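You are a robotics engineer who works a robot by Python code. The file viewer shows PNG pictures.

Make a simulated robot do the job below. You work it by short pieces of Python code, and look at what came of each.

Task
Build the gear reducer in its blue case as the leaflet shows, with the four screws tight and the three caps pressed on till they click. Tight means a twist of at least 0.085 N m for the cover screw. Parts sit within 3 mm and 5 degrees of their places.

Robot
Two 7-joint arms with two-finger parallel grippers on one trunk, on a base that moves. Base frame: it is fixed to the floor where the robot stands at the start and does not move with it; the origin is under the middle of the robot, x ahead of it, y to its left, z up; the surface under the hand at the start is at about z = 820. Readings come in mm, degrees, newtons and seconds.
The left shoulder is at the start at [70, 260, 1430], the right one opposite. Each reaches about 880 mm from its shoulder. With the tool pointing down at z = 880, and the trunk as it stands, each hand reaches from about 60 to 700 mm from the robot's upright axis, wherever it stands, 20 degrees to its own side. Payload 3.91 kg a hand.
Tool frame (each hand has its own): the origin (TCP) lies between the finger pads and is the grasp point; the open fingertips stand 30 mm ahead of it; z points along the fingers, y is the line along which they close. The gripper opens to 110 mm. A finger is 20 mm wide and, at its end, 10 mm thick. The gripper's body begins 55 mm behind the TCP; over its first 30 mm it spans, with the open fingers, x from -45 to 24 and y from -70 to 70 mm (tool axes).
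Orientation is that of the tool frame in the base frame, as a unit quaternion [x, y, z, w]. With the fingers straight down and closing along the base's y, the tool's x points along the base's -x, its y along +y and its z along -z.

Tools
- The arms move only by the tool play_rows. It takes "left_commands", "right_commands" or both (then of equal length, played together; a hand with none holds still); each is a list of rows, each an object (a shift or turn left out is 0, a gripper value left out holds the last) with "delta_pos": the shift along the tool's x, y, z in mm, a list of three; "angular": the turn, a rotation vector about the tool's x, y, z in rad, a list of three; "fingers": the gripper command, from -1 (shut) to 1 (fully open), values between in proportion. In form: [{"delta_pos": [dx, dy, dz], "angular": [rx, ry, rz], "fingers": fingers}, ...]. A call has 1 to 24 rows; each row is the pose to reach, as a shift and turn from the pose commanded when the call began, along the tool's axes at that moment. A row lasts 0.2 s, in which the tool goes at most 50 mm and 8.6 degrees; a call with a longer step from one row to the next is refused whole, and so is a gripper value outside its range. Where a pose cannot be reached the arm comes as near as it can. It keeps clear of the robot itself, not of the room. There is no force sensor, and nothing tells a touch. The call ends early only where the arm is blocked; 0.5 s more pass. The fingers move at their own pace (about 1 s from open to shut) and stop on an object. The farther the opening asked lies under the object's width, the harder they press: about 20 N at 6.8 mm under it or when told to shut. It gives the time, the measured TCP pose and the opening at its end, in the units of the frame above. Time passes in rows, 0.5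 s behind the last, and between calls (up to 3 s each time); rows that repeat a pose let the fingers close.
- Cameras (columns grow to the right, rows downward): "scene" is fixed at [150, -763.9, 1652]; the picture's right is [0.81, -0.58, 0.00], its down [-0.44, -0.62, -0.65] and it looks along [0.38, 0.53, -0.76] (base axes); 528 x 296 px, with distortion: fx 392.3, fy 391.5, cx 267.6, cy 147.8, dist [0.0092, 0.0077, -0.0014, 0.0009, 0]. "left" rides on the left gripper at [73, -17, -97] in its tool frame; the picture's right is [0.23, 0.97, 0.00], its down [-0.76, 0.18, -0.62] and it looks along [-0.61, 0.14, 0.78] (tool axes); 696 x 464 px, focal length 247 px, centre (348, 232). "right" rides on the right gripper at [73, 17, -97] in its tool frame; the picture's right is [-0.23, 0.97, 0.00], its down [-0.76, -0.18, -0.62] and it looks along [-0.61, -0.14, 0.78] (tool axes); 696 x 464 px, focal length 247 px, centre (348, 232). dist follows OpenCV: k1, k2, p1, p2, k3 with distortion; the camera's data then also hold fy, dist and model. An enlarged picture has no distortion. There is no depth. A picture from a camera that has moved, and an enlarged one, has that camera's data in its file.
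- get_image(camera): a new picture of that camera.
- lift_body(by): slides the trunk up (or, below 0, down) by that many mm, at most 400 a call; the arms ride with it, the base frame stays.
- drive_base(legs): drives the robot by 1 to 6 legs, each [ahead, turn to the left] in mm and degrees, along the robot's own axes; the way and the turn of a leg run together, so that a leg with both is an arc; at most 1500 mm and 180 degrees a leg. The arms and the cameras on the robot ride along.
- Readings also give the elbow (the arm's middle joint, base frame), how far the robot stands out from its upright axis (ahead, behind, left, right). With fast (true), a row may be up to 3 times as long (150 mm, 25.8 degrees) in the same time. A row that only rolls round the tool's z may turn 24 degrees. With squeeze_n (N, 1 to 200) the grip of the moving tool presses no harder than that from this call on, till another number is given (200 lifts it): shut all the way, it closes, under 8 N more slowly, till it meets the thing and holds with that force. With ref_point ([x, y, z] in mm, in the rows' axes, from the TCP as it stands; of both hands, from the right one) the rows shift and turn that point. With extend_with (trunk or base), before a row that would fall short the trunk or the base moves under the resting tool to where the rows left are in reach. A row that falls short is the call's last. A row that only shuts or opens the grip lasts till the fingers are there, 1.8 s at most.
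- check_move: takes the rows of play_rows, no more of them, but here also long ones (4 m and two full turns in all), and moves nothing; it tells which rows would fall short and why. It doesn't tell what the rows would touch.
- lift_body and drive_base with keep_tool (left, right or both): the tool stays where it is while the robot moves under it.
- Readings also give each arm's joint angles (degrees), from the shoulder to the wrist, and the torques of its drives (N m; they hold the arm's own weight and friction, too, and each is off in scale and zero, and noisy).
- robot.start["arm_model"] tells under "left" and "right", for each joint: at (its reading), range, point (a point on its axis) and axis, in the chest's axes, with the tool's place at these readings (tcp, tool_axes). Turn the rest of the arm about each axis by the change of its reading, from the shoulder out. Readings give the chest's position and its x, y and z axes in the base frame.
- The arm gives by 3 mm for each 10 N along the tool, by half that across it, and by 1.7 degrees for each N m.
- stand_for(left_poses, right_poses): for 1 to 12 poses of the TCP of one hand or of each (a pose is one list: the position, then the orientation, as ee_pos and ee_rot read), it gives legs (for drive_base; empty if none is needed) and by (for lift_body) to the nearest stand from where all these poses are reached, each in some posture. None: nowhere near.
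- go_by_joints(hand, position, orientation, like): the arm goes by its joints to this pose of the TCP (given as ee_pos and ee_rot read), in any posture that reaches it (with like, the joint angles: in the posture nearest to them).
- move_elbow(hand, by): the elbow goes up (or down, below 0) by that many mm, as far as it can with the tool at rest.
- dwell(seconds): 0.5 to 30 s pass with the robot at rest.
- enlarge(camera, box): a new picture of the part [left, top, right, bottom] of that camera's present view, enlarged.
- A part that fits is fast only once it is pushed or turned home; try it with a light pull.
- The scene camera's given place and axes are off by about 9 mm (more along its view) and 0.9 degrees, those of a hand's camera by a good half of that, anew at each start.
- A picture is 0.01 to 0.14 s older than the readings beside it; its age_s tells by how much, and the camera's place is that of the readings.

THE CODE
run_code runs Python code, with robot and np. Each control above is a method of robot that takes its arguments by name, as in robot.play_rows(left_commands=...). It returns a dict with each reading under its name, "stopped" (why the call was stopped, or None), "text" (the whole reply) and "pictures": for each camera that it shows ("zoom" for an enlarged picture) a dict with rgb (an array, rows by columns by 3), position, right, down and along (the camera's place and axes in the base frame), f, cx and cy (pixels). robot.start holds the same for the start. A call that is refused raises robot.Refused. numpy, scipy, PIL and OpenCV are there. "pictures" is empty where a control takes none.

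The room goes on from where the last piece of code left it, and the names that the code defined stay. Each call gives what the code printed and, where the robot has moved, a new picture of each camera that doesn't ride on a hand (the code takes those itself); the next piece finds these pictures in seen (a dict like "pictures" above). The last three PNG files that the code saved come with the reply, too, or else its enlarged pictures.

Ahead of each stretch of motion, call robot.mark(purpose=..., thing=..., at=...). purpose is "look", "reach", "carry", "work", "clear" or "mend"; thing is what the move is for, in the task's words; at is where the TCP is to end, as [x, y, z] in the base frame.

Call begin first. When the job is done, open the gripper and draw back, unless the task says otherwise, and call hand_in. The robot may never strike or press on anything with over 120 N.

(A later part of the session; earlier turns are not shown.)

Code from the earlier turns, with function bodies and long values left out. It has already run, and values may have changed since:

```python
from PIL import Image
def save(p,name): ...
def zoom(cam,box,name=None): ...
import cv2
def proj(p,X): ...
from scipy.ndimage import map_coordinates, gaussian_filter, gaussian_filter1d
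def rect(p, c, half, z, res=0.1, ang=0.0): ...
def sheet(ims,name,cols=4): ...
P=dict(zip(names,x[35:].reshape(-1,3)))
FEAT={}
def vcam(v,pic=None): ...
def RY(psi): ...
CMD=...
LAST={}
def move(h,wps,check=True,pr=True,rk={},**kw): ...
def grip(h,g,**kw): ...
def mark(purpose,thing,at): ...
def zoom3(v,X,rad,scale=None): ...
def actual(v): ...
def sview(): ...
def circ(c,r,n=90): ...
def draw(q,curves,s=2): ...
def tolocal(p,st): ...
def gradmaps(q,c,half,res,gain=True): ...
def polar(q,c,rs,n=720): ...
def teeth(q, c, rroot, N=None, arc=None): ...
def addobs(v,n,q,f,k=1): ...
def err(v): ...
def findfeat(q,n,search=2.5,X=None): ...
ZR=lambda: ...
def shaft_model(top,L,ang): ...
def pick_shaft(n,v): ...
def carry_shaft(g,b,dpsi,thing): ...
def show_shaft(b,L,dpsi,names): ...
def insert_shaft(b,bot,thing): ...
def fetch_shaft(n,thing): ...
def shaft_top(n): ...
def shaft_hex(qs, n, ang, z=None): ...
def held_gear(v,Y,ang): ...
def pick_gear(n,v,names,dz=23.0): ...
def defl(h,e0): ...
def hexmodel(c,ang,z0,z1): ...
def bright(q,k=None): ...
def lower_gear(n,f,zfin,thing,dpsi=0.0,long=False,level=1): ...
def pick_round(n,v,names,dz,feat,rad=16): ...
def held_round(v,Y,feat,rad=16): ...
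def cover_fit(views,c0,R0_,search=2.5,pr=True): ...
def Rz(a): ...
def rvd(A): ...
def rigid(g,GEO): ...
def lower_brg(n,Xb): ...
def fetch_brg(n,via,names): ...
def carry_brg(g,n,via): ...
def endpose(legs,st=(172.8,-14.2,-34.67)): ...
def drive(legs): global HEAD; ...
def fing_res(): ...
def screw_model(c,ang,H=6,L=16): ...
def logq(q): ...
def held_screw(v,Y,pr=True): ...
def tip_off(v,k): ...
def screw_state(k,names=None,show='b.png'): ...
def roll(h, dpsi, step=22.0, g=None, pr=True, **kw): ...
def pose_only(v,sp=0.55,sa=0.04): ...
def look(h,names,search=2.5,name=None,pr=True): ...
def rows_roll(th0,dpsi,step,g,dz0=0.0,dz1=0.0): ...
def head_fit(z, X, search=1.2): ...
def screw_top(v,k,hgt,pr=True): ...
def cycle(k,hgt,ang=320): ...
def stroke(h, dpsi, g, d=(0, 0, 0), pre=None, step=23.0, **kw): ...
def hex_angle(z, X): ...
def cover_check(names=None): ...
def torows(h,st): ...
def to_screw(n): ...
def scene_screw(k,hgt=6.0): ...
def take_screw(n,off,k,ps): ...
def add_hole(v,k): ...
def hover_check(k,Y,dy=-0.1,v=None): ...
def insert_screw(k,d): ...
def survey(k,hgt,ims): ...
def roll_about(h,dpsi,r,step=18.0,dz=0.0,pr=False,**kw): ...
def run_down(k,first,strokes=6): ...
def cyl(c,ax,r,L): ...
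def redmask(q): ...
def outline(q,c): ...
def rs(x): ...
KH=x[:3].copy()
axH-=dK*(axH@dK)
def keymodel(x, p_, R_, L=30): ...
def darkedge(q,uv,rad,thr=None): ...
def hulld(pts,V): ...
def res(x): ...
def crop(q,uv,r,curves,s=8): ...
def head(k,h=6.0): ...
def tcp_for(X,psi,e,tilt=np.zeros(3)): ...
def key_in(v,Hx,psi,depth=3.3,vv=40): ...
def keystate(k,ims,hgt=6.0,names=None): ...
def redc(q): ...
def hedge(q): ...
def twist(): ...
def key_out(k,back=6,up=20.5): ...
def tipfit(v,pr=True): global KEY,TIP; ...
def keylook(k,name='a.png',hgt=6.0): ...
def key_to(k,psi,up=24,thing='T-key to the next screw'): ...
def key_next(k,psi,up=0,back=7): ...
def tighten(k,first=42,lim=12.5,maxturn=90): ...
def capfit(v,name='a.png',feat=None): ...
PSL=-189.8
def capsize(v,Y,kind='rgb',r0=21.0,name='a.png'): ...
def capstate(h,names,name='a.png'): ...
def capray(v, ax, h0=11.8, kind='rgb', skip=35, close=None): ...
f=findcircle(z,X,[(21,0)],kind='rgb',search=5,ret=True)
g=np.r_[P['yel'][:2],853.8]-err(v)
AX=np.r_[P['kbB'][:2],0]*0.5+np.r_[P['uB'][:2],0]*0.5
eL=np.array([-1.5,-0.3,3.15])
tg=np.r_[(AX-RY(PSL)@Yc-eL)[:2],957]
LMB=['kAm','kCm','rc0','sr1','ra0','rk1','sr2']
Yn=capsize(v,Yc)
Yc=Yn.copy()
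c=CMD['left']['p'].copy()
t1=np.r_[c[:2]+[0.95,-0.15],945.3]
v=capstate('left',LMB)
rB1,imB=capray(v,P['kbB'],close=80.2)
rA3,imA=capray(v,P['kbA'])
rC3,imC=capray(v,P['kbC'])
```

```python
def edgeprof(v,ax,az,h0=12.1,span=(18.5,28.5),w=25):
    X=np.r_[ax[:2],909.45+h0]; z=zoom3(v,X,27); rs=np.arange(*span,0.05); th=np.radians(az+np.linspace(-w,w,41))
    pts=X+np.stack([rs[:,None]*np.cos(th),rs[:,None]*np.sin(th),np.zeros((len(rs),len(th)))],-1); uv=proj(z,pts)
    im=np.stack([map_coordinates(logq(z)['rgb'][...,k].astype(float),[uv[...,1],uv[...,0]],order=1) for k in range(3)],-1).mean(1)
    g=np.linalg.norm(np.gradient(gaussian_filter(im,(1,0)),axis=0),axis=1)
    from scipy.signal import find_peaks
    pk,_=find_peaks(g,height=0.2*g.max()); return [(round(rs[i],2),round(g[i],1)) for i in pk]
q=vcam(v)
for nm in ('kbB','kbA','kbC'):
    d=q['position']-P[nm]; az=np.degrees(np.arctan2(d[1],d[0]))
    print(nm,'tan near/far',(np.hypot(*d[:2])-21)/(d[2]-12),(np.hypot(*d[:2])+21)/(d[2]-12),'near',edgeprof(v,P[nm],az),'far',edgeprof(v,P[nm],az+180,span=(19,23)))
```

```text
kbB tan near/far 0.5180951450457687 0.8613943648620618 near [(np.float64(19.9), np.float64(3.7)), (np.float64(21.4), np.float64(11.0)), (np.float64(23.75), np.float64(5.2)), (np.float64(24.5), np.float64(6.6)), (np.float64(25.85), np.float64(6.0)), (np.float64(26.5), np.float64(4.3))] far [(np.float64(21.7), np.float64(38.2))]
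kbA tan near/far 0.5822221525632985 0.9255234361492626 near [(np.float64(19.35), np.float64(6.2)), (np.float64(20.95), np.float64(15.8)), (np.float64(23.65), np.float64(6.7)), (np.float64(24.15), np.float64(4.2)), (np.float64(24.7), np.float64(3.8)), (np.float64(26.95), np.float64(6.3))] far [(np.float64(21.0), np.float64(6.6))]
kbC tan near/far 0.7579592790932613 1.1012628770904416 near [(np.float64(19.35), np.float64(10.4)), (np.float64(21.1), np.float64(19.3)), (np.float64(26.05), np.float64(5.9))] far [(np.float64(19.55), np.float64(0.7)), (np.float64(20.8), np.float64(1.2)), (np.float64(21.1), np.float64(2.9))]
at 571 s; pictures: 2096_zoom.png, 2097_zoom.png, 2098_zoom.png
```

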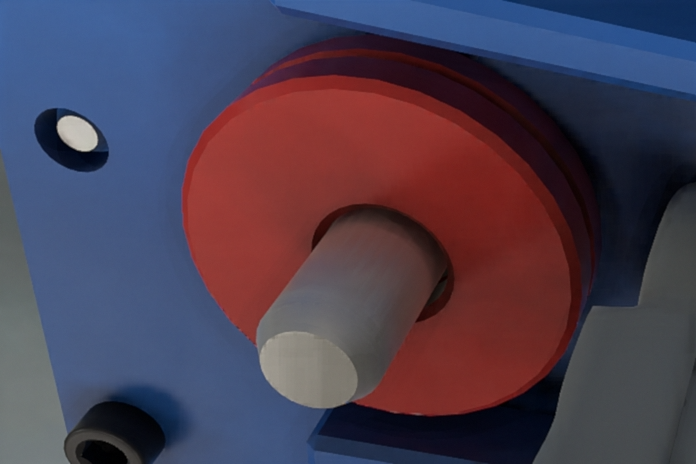

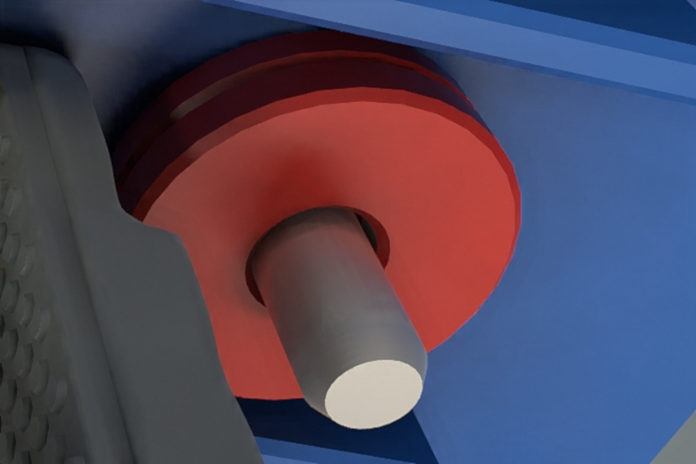

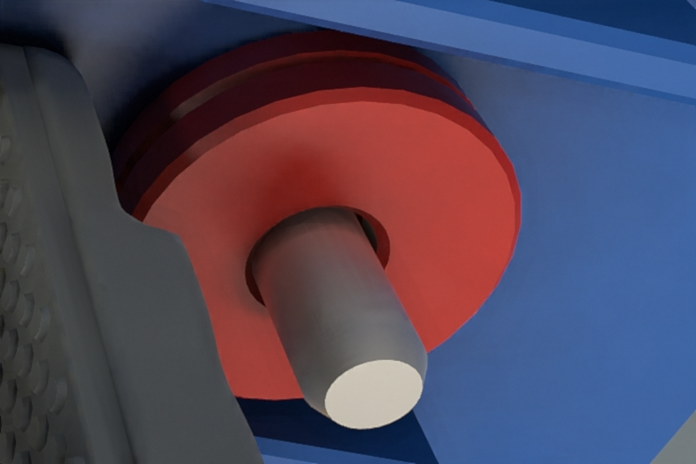

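```python
c=CMD['left']['p'].copy(); pc=np.array([475.4,-184.9])
mark('work','yellow cap: press home from above',np.r_[pc,949])
move('left',[dict(p=np.r_[c[:2],936.5],g=50,t=0.5,b=0),dict(p=np.r_[pc,956],v=60)],pr=False)
grip('left',12,pr=False)
move('left',[dict(p=np.r_[pc,936.5])],v=25)
v=look('left',LMB); p_,R_=actual(v); print('fingertips over cover',p_[2]-30-909.45); save(v['pic'],'b.png')
q=vcam(v); d=q['position']-P['kbB']; az=np.degrees(np.arctan2(d[1],d[0]))
print('tan',(np.hypot(*d[:2])-21)/(d[2]-12),(np.hypot(*d[:2])+21)/(d[2]-12),'near',edgeprof(v,P['kbB'],az),'far',edgeprof(v,P['kbB'],az+180,span=(19,23),w=8))
X=np.r_[P['kbB'][:2],921.55]; z=zoom3(v,X,27); Image.fromarray(draw(logq(z),[circ(X,21),circ(P['kbB'],21)],1)).save('a.png')
```

```text
left t 575.7 cmd [ 475.4 -184.9  936.5] -189.8 read-cmd [-2.1  0.8 15.4] open 12.1 q [73.3, -5.1, -112.0, 78.2, -66.8, -12.3, 1.2] tq [7.69, -2.25, 1.33, -0.59, 1.48, -0.43, -0.11] chest z 1432.5
seen {'kAm': 0.01, 'kCm': 0.01, 'sr1': 0.02} act-cmd [-1.72  0.28 15.86] [-0.21 -0.11 -0.21]
fingertips over cover 12.911312203390139
tan 0.45207030057131303 0.7616140724697334 near [(np.float64(20.9), np.float64(20.8)), (np.float64(23.2), np.float64(5.8)), (np.float64(23.9), np.float64(7.6)), (np.float64(25.75), np.float64(5.9)), (np.float64(28.35), np.float64(17.0))] far [(np.float64(21.05), np.float64(34.9))]
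at 576 s; pictures: scene, b.png, a.png
```

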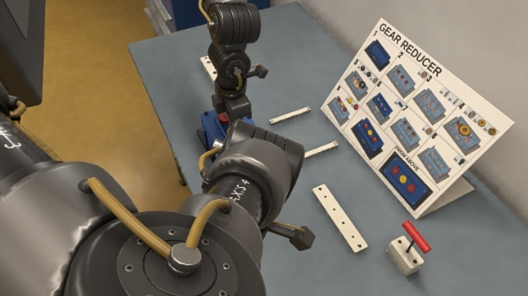

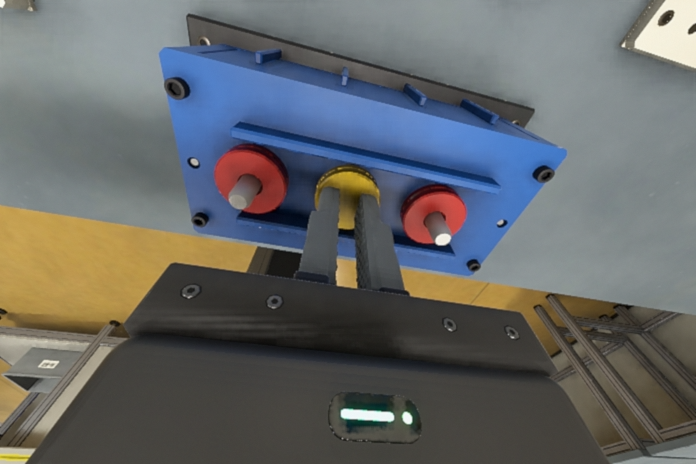

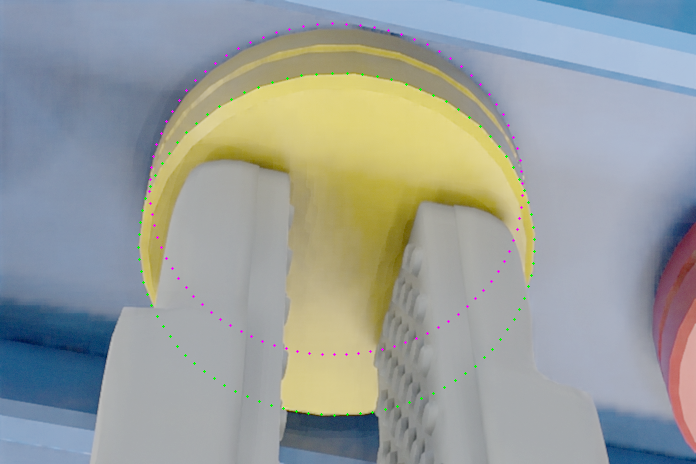

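```python
pc2=np.array([475.7,-184.8])
mark('work','yellow cap: light pull to check the click',np.r_[pc2,942])
move('left',[dict(p=np.r_[pc2,952.5])],v=50,pr=False)
grip('left',50,pr=False)
move('left',[dict(p=np.r_[pc2,939.3])],v=45,pr=False)
grip('left',0)
v0=look('left',LMB)
move('left',[dict(p=np.r_[pc2,942.0])],v=20)
v=look('left',LMB); print('hand rose by',actual(v)[0]-actual(v0)[0])
q=vcam(v); d=q['position']-P['kbB']; az=np.degrees(np.arctan2(d[1],d[0]))
print('near',edgeprof(v,P['kbB'],az),'far',edgeprof(v,P['kbB'],az+180,span=(19,23)))
X=np.r_[P['kbB'][:2],921.55]; z=zoom3(v,X,27); Image.fromarray(draw(logq(z),[circ(X,21),circ(P['kbB'],21)],1)).save('a.png')
```

```text
left t 579.7 cmd [ 475.7 -184.8  939.3] -189.8 read-cmd [-0.3 -0.6  3.4] open 41.0 q [72.9, -5.5, -113.7, 77.5, -65.2, -12.0, 1.1] tq [15.95, -3.29, 6.61, 1.59, 0.25, -0.2, -0.07] chest z 1432.4
seen {'kAm': 0.01, 'kCm': 0.04, 'sr1': 0.02} act-cmd [-0.85 -0.11  3.57] [-0.15  0.07 -0.1 ]
left t 580.2 cmd [ 475.7 -184.8  942. ] -189.8 read-cmd [-0.3 -0.6  0.7] open 41.0 q [72.9, -5.4, -113.6, 77.5, -65.2, -12.1, 1.2] tq [17.6, -3.04, 7.87, 2.22, 0.03, -0.31, -0.03] chest z 1432.0
seen {'kAm': 0.01, 'kCm': 0.05, 'sr1': 0.02} act-cmd [-0.83 -0.11  0.88] [-0.13  0.1  -0.1 ]
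hand rose by [ 0.01 -0.    0.01]
near [(np.float64(19.45), np.float64(5.8)), (np.float64(21.0), np.float64(20.2)), (np.float64(23.5), np.float64(5.0)), (np.float64(24.25), np.float64(6.9)), (np.float64(25.8), np.float64(7.0)), (np.float64(28.35), np.float64(18.8))] far [(np.float64(21.05), np.float64(40.1))]
at 580 s; pictures: scene, a.png
```

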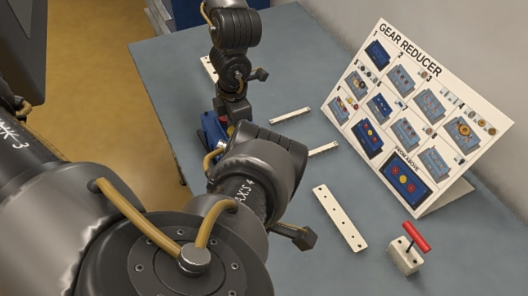

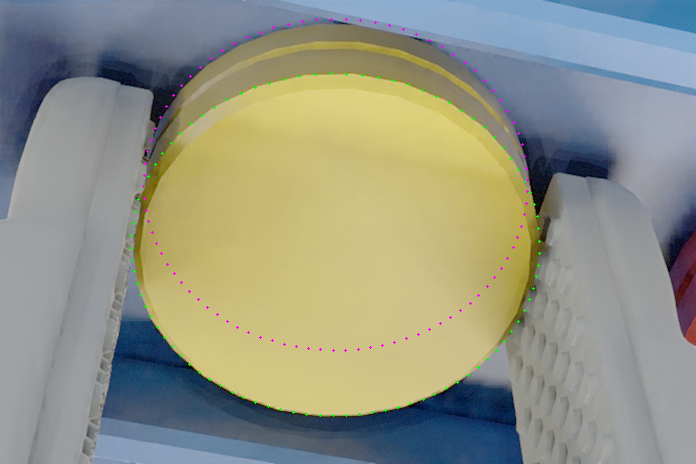

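```python
c=CMD['left']['p'].copy(); park=np.array([470,10,1085.])
mark('clear','yellow cap',park)
grip('left',50,pr=False)
move('left',[dict(p=c+[0,0,56],v=120,b=10),dict(p=park,psi=-185,g=80)],v=200)
FEAT['uB']=None
v=look('left',['kAm','kCm','rc0','sr1','ra0','rk1','rk2','ra1','rc1'])
z=zoom3(v,np.r_[P['kbB'][:2],900],130); save(z,'a.png')
ims=[]
for nm in ('kbA','kbB','kbC'):
    r_,im=capray(v,P[nm],h0=12.1); ims.append(cv2.resize(im,(464,310)))
for k in ('kA0','kA1','kC0','kC1'):
    H=head(k); zz=zoom3(v,H,10,6); ims.append(cv2.resize(crop(logq(zz),np.clip(proj(zz,H),[60,60],[636,404]),60,[proj(zz,circ(H,5,24)),proj(zz,circ(H-[0,0,6],5,24))],3),(310,310)))
sheet(ims,'b.png',3)
sv=sview(); save(zoom('scene',[330,10,528,225]),'c.png')
```

```text
left t 583.5 cmd [ 470.   10. 1085.] -185.0 read-cmd [-0.5  0.2  2.6] open 80.2 q [93.5, 23.0, -115.2, 128.9, -69.1, -12.0, 24.8] tq [14.79, 0.52, 6.03, 1.87, -0.15, -0.02, 0.0] chest z 1432.1
seen {'kAm': 0.02, 'kCm': 0.06, 'rc0': 0.03, 'sr1': 0.09} act-cmd [-0.93  0.16  2.88] [-0.2   0.18 -0.32]
  centre on plane [0.  0.1] r 20.91 -> edge height on the axis 11.94 miss [-0.04  0.02]
  centre on plane [-0.04  0.02] r 21.01 -> edge height on the axis 12.09 miss [-0.04  0.02]
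  centre on plane [-0.29  0.29] r 21.04 -> edge height on the axis 11.92 miss [-0.35  0.12]
at 584 s; pictures: scene, a.png, b.png, c.png
```

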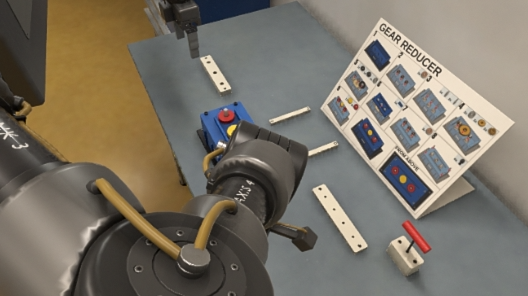

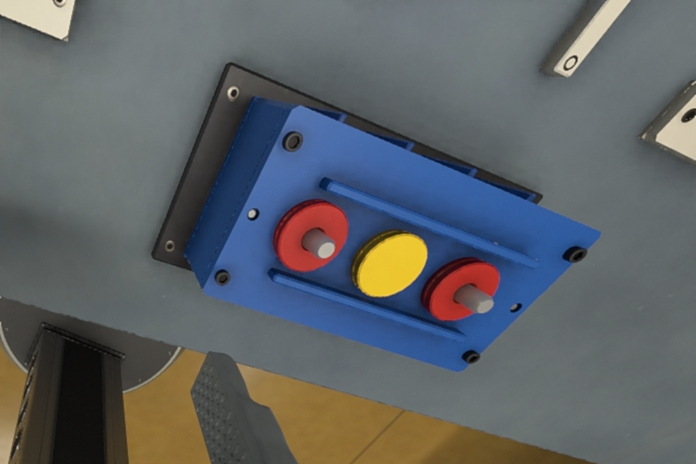

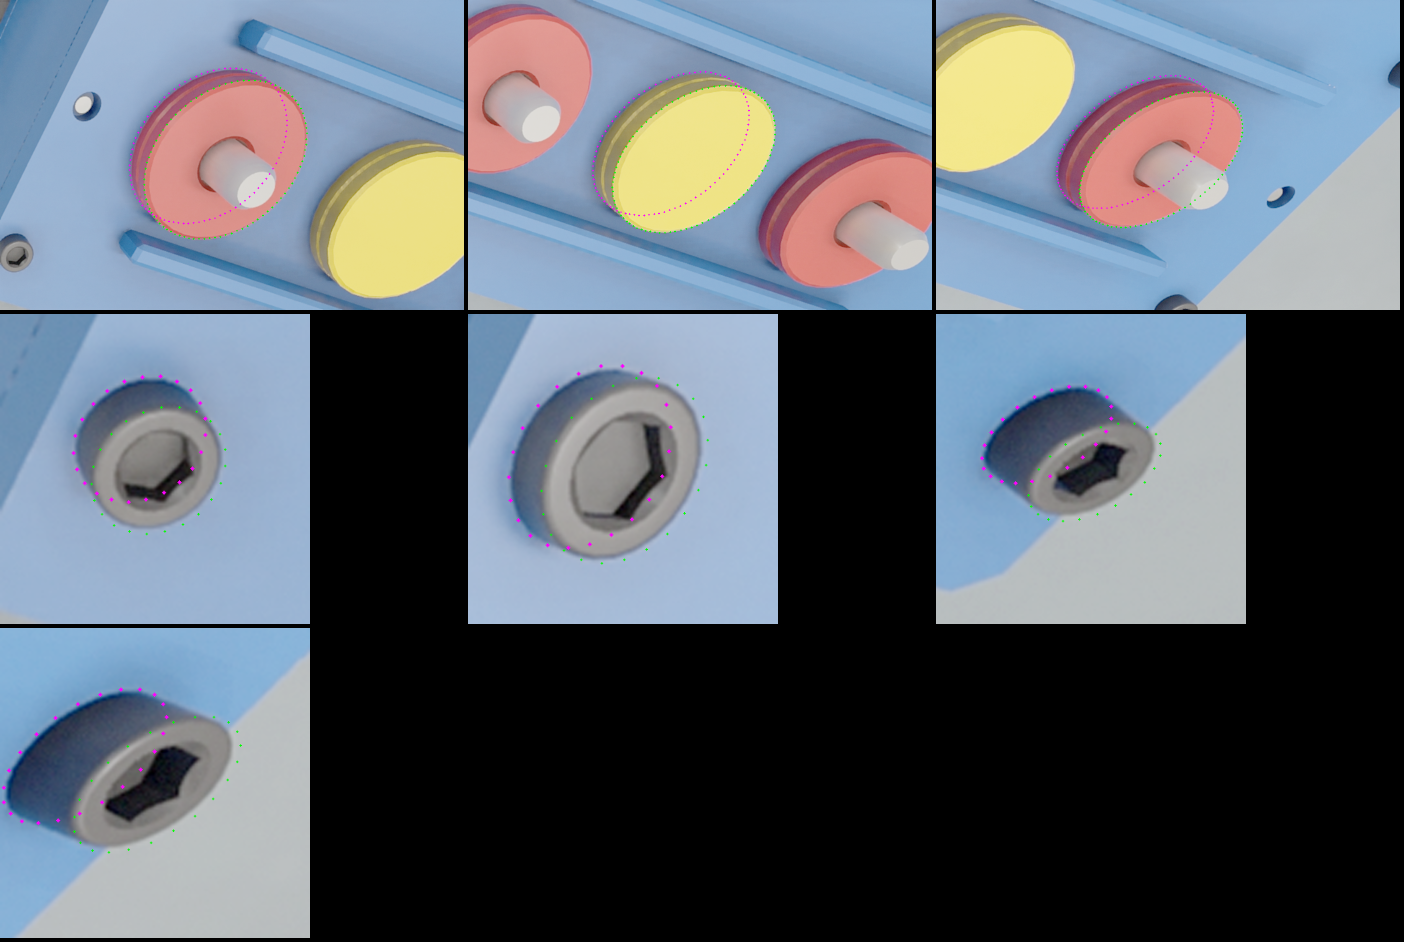

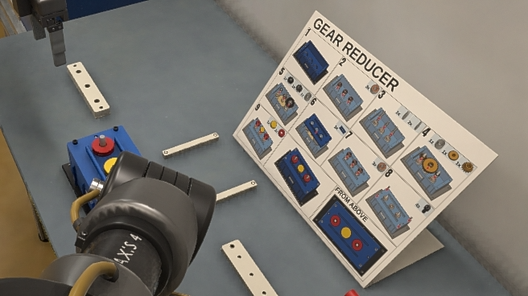

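```python
ims=[]
for k,a0 in (('kA0',12),('kA1',14),('kC0',59),('kC1',56)):
    H=head(k); zz=logq(zoom3(v,H,10,6)); a,s=hex_angle(zz,H); print(k,'corners were',a0,'now %.0f'%a,'turned clockwise by %.0f (mod 60)'%((a0-a)%60),'signal %.1f'%s)
    ims.append(rect(zz,H,6,H[2],0.04))
sheet(ims,'a.png',4)
z2=zoom3(sv,KH-[0,0,45],40,4); Image.fromarray(draw(bright(z2),cyl(KH,axH,8.6,68),s=1)).save('b.png')
print(LAST['left_opening'],LAST['right_opening'],LAST['left_ee_pos'],LAST['right_ee_pos'])
```

```text
kA0 corners were 12 now 28 turned clockwise by 44 (mod 60) signal 17.2
kA1 corners were 14 now 32 turned clockwise by 42 (mod 60) signal 21.5
kC0 corners were 59 now 25 turned clockwise by 34 (mod 60) signal 9.4
kC1 corners were 56 now 17 turned clockwise by 39 (mod 60) signal 10.6
80.2 54.3 [469.5, 10.2, 1087.6] [285.7, -529.8, 1040.7]
at 584 s; pictures: a.png, b.png
```

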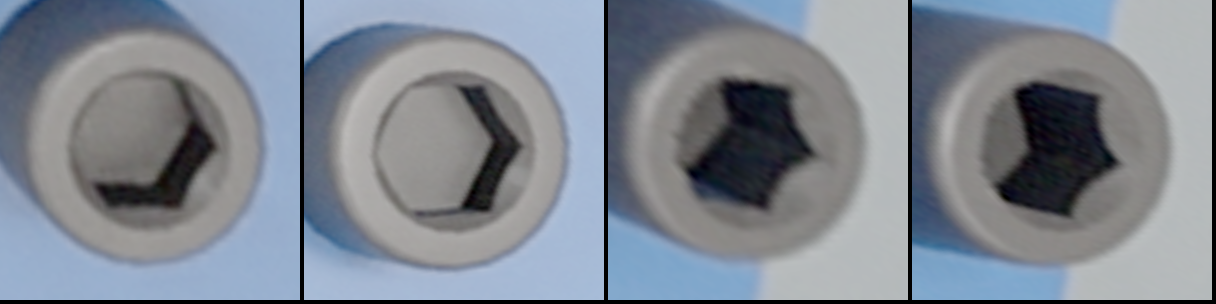

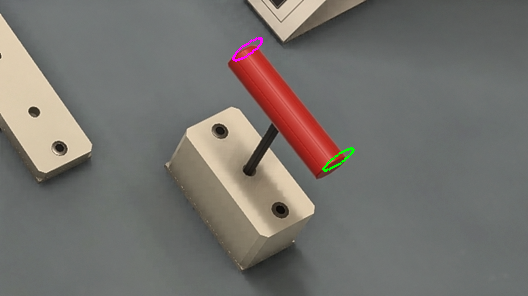

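Request:
hand_in()

```text
Handed in.
```

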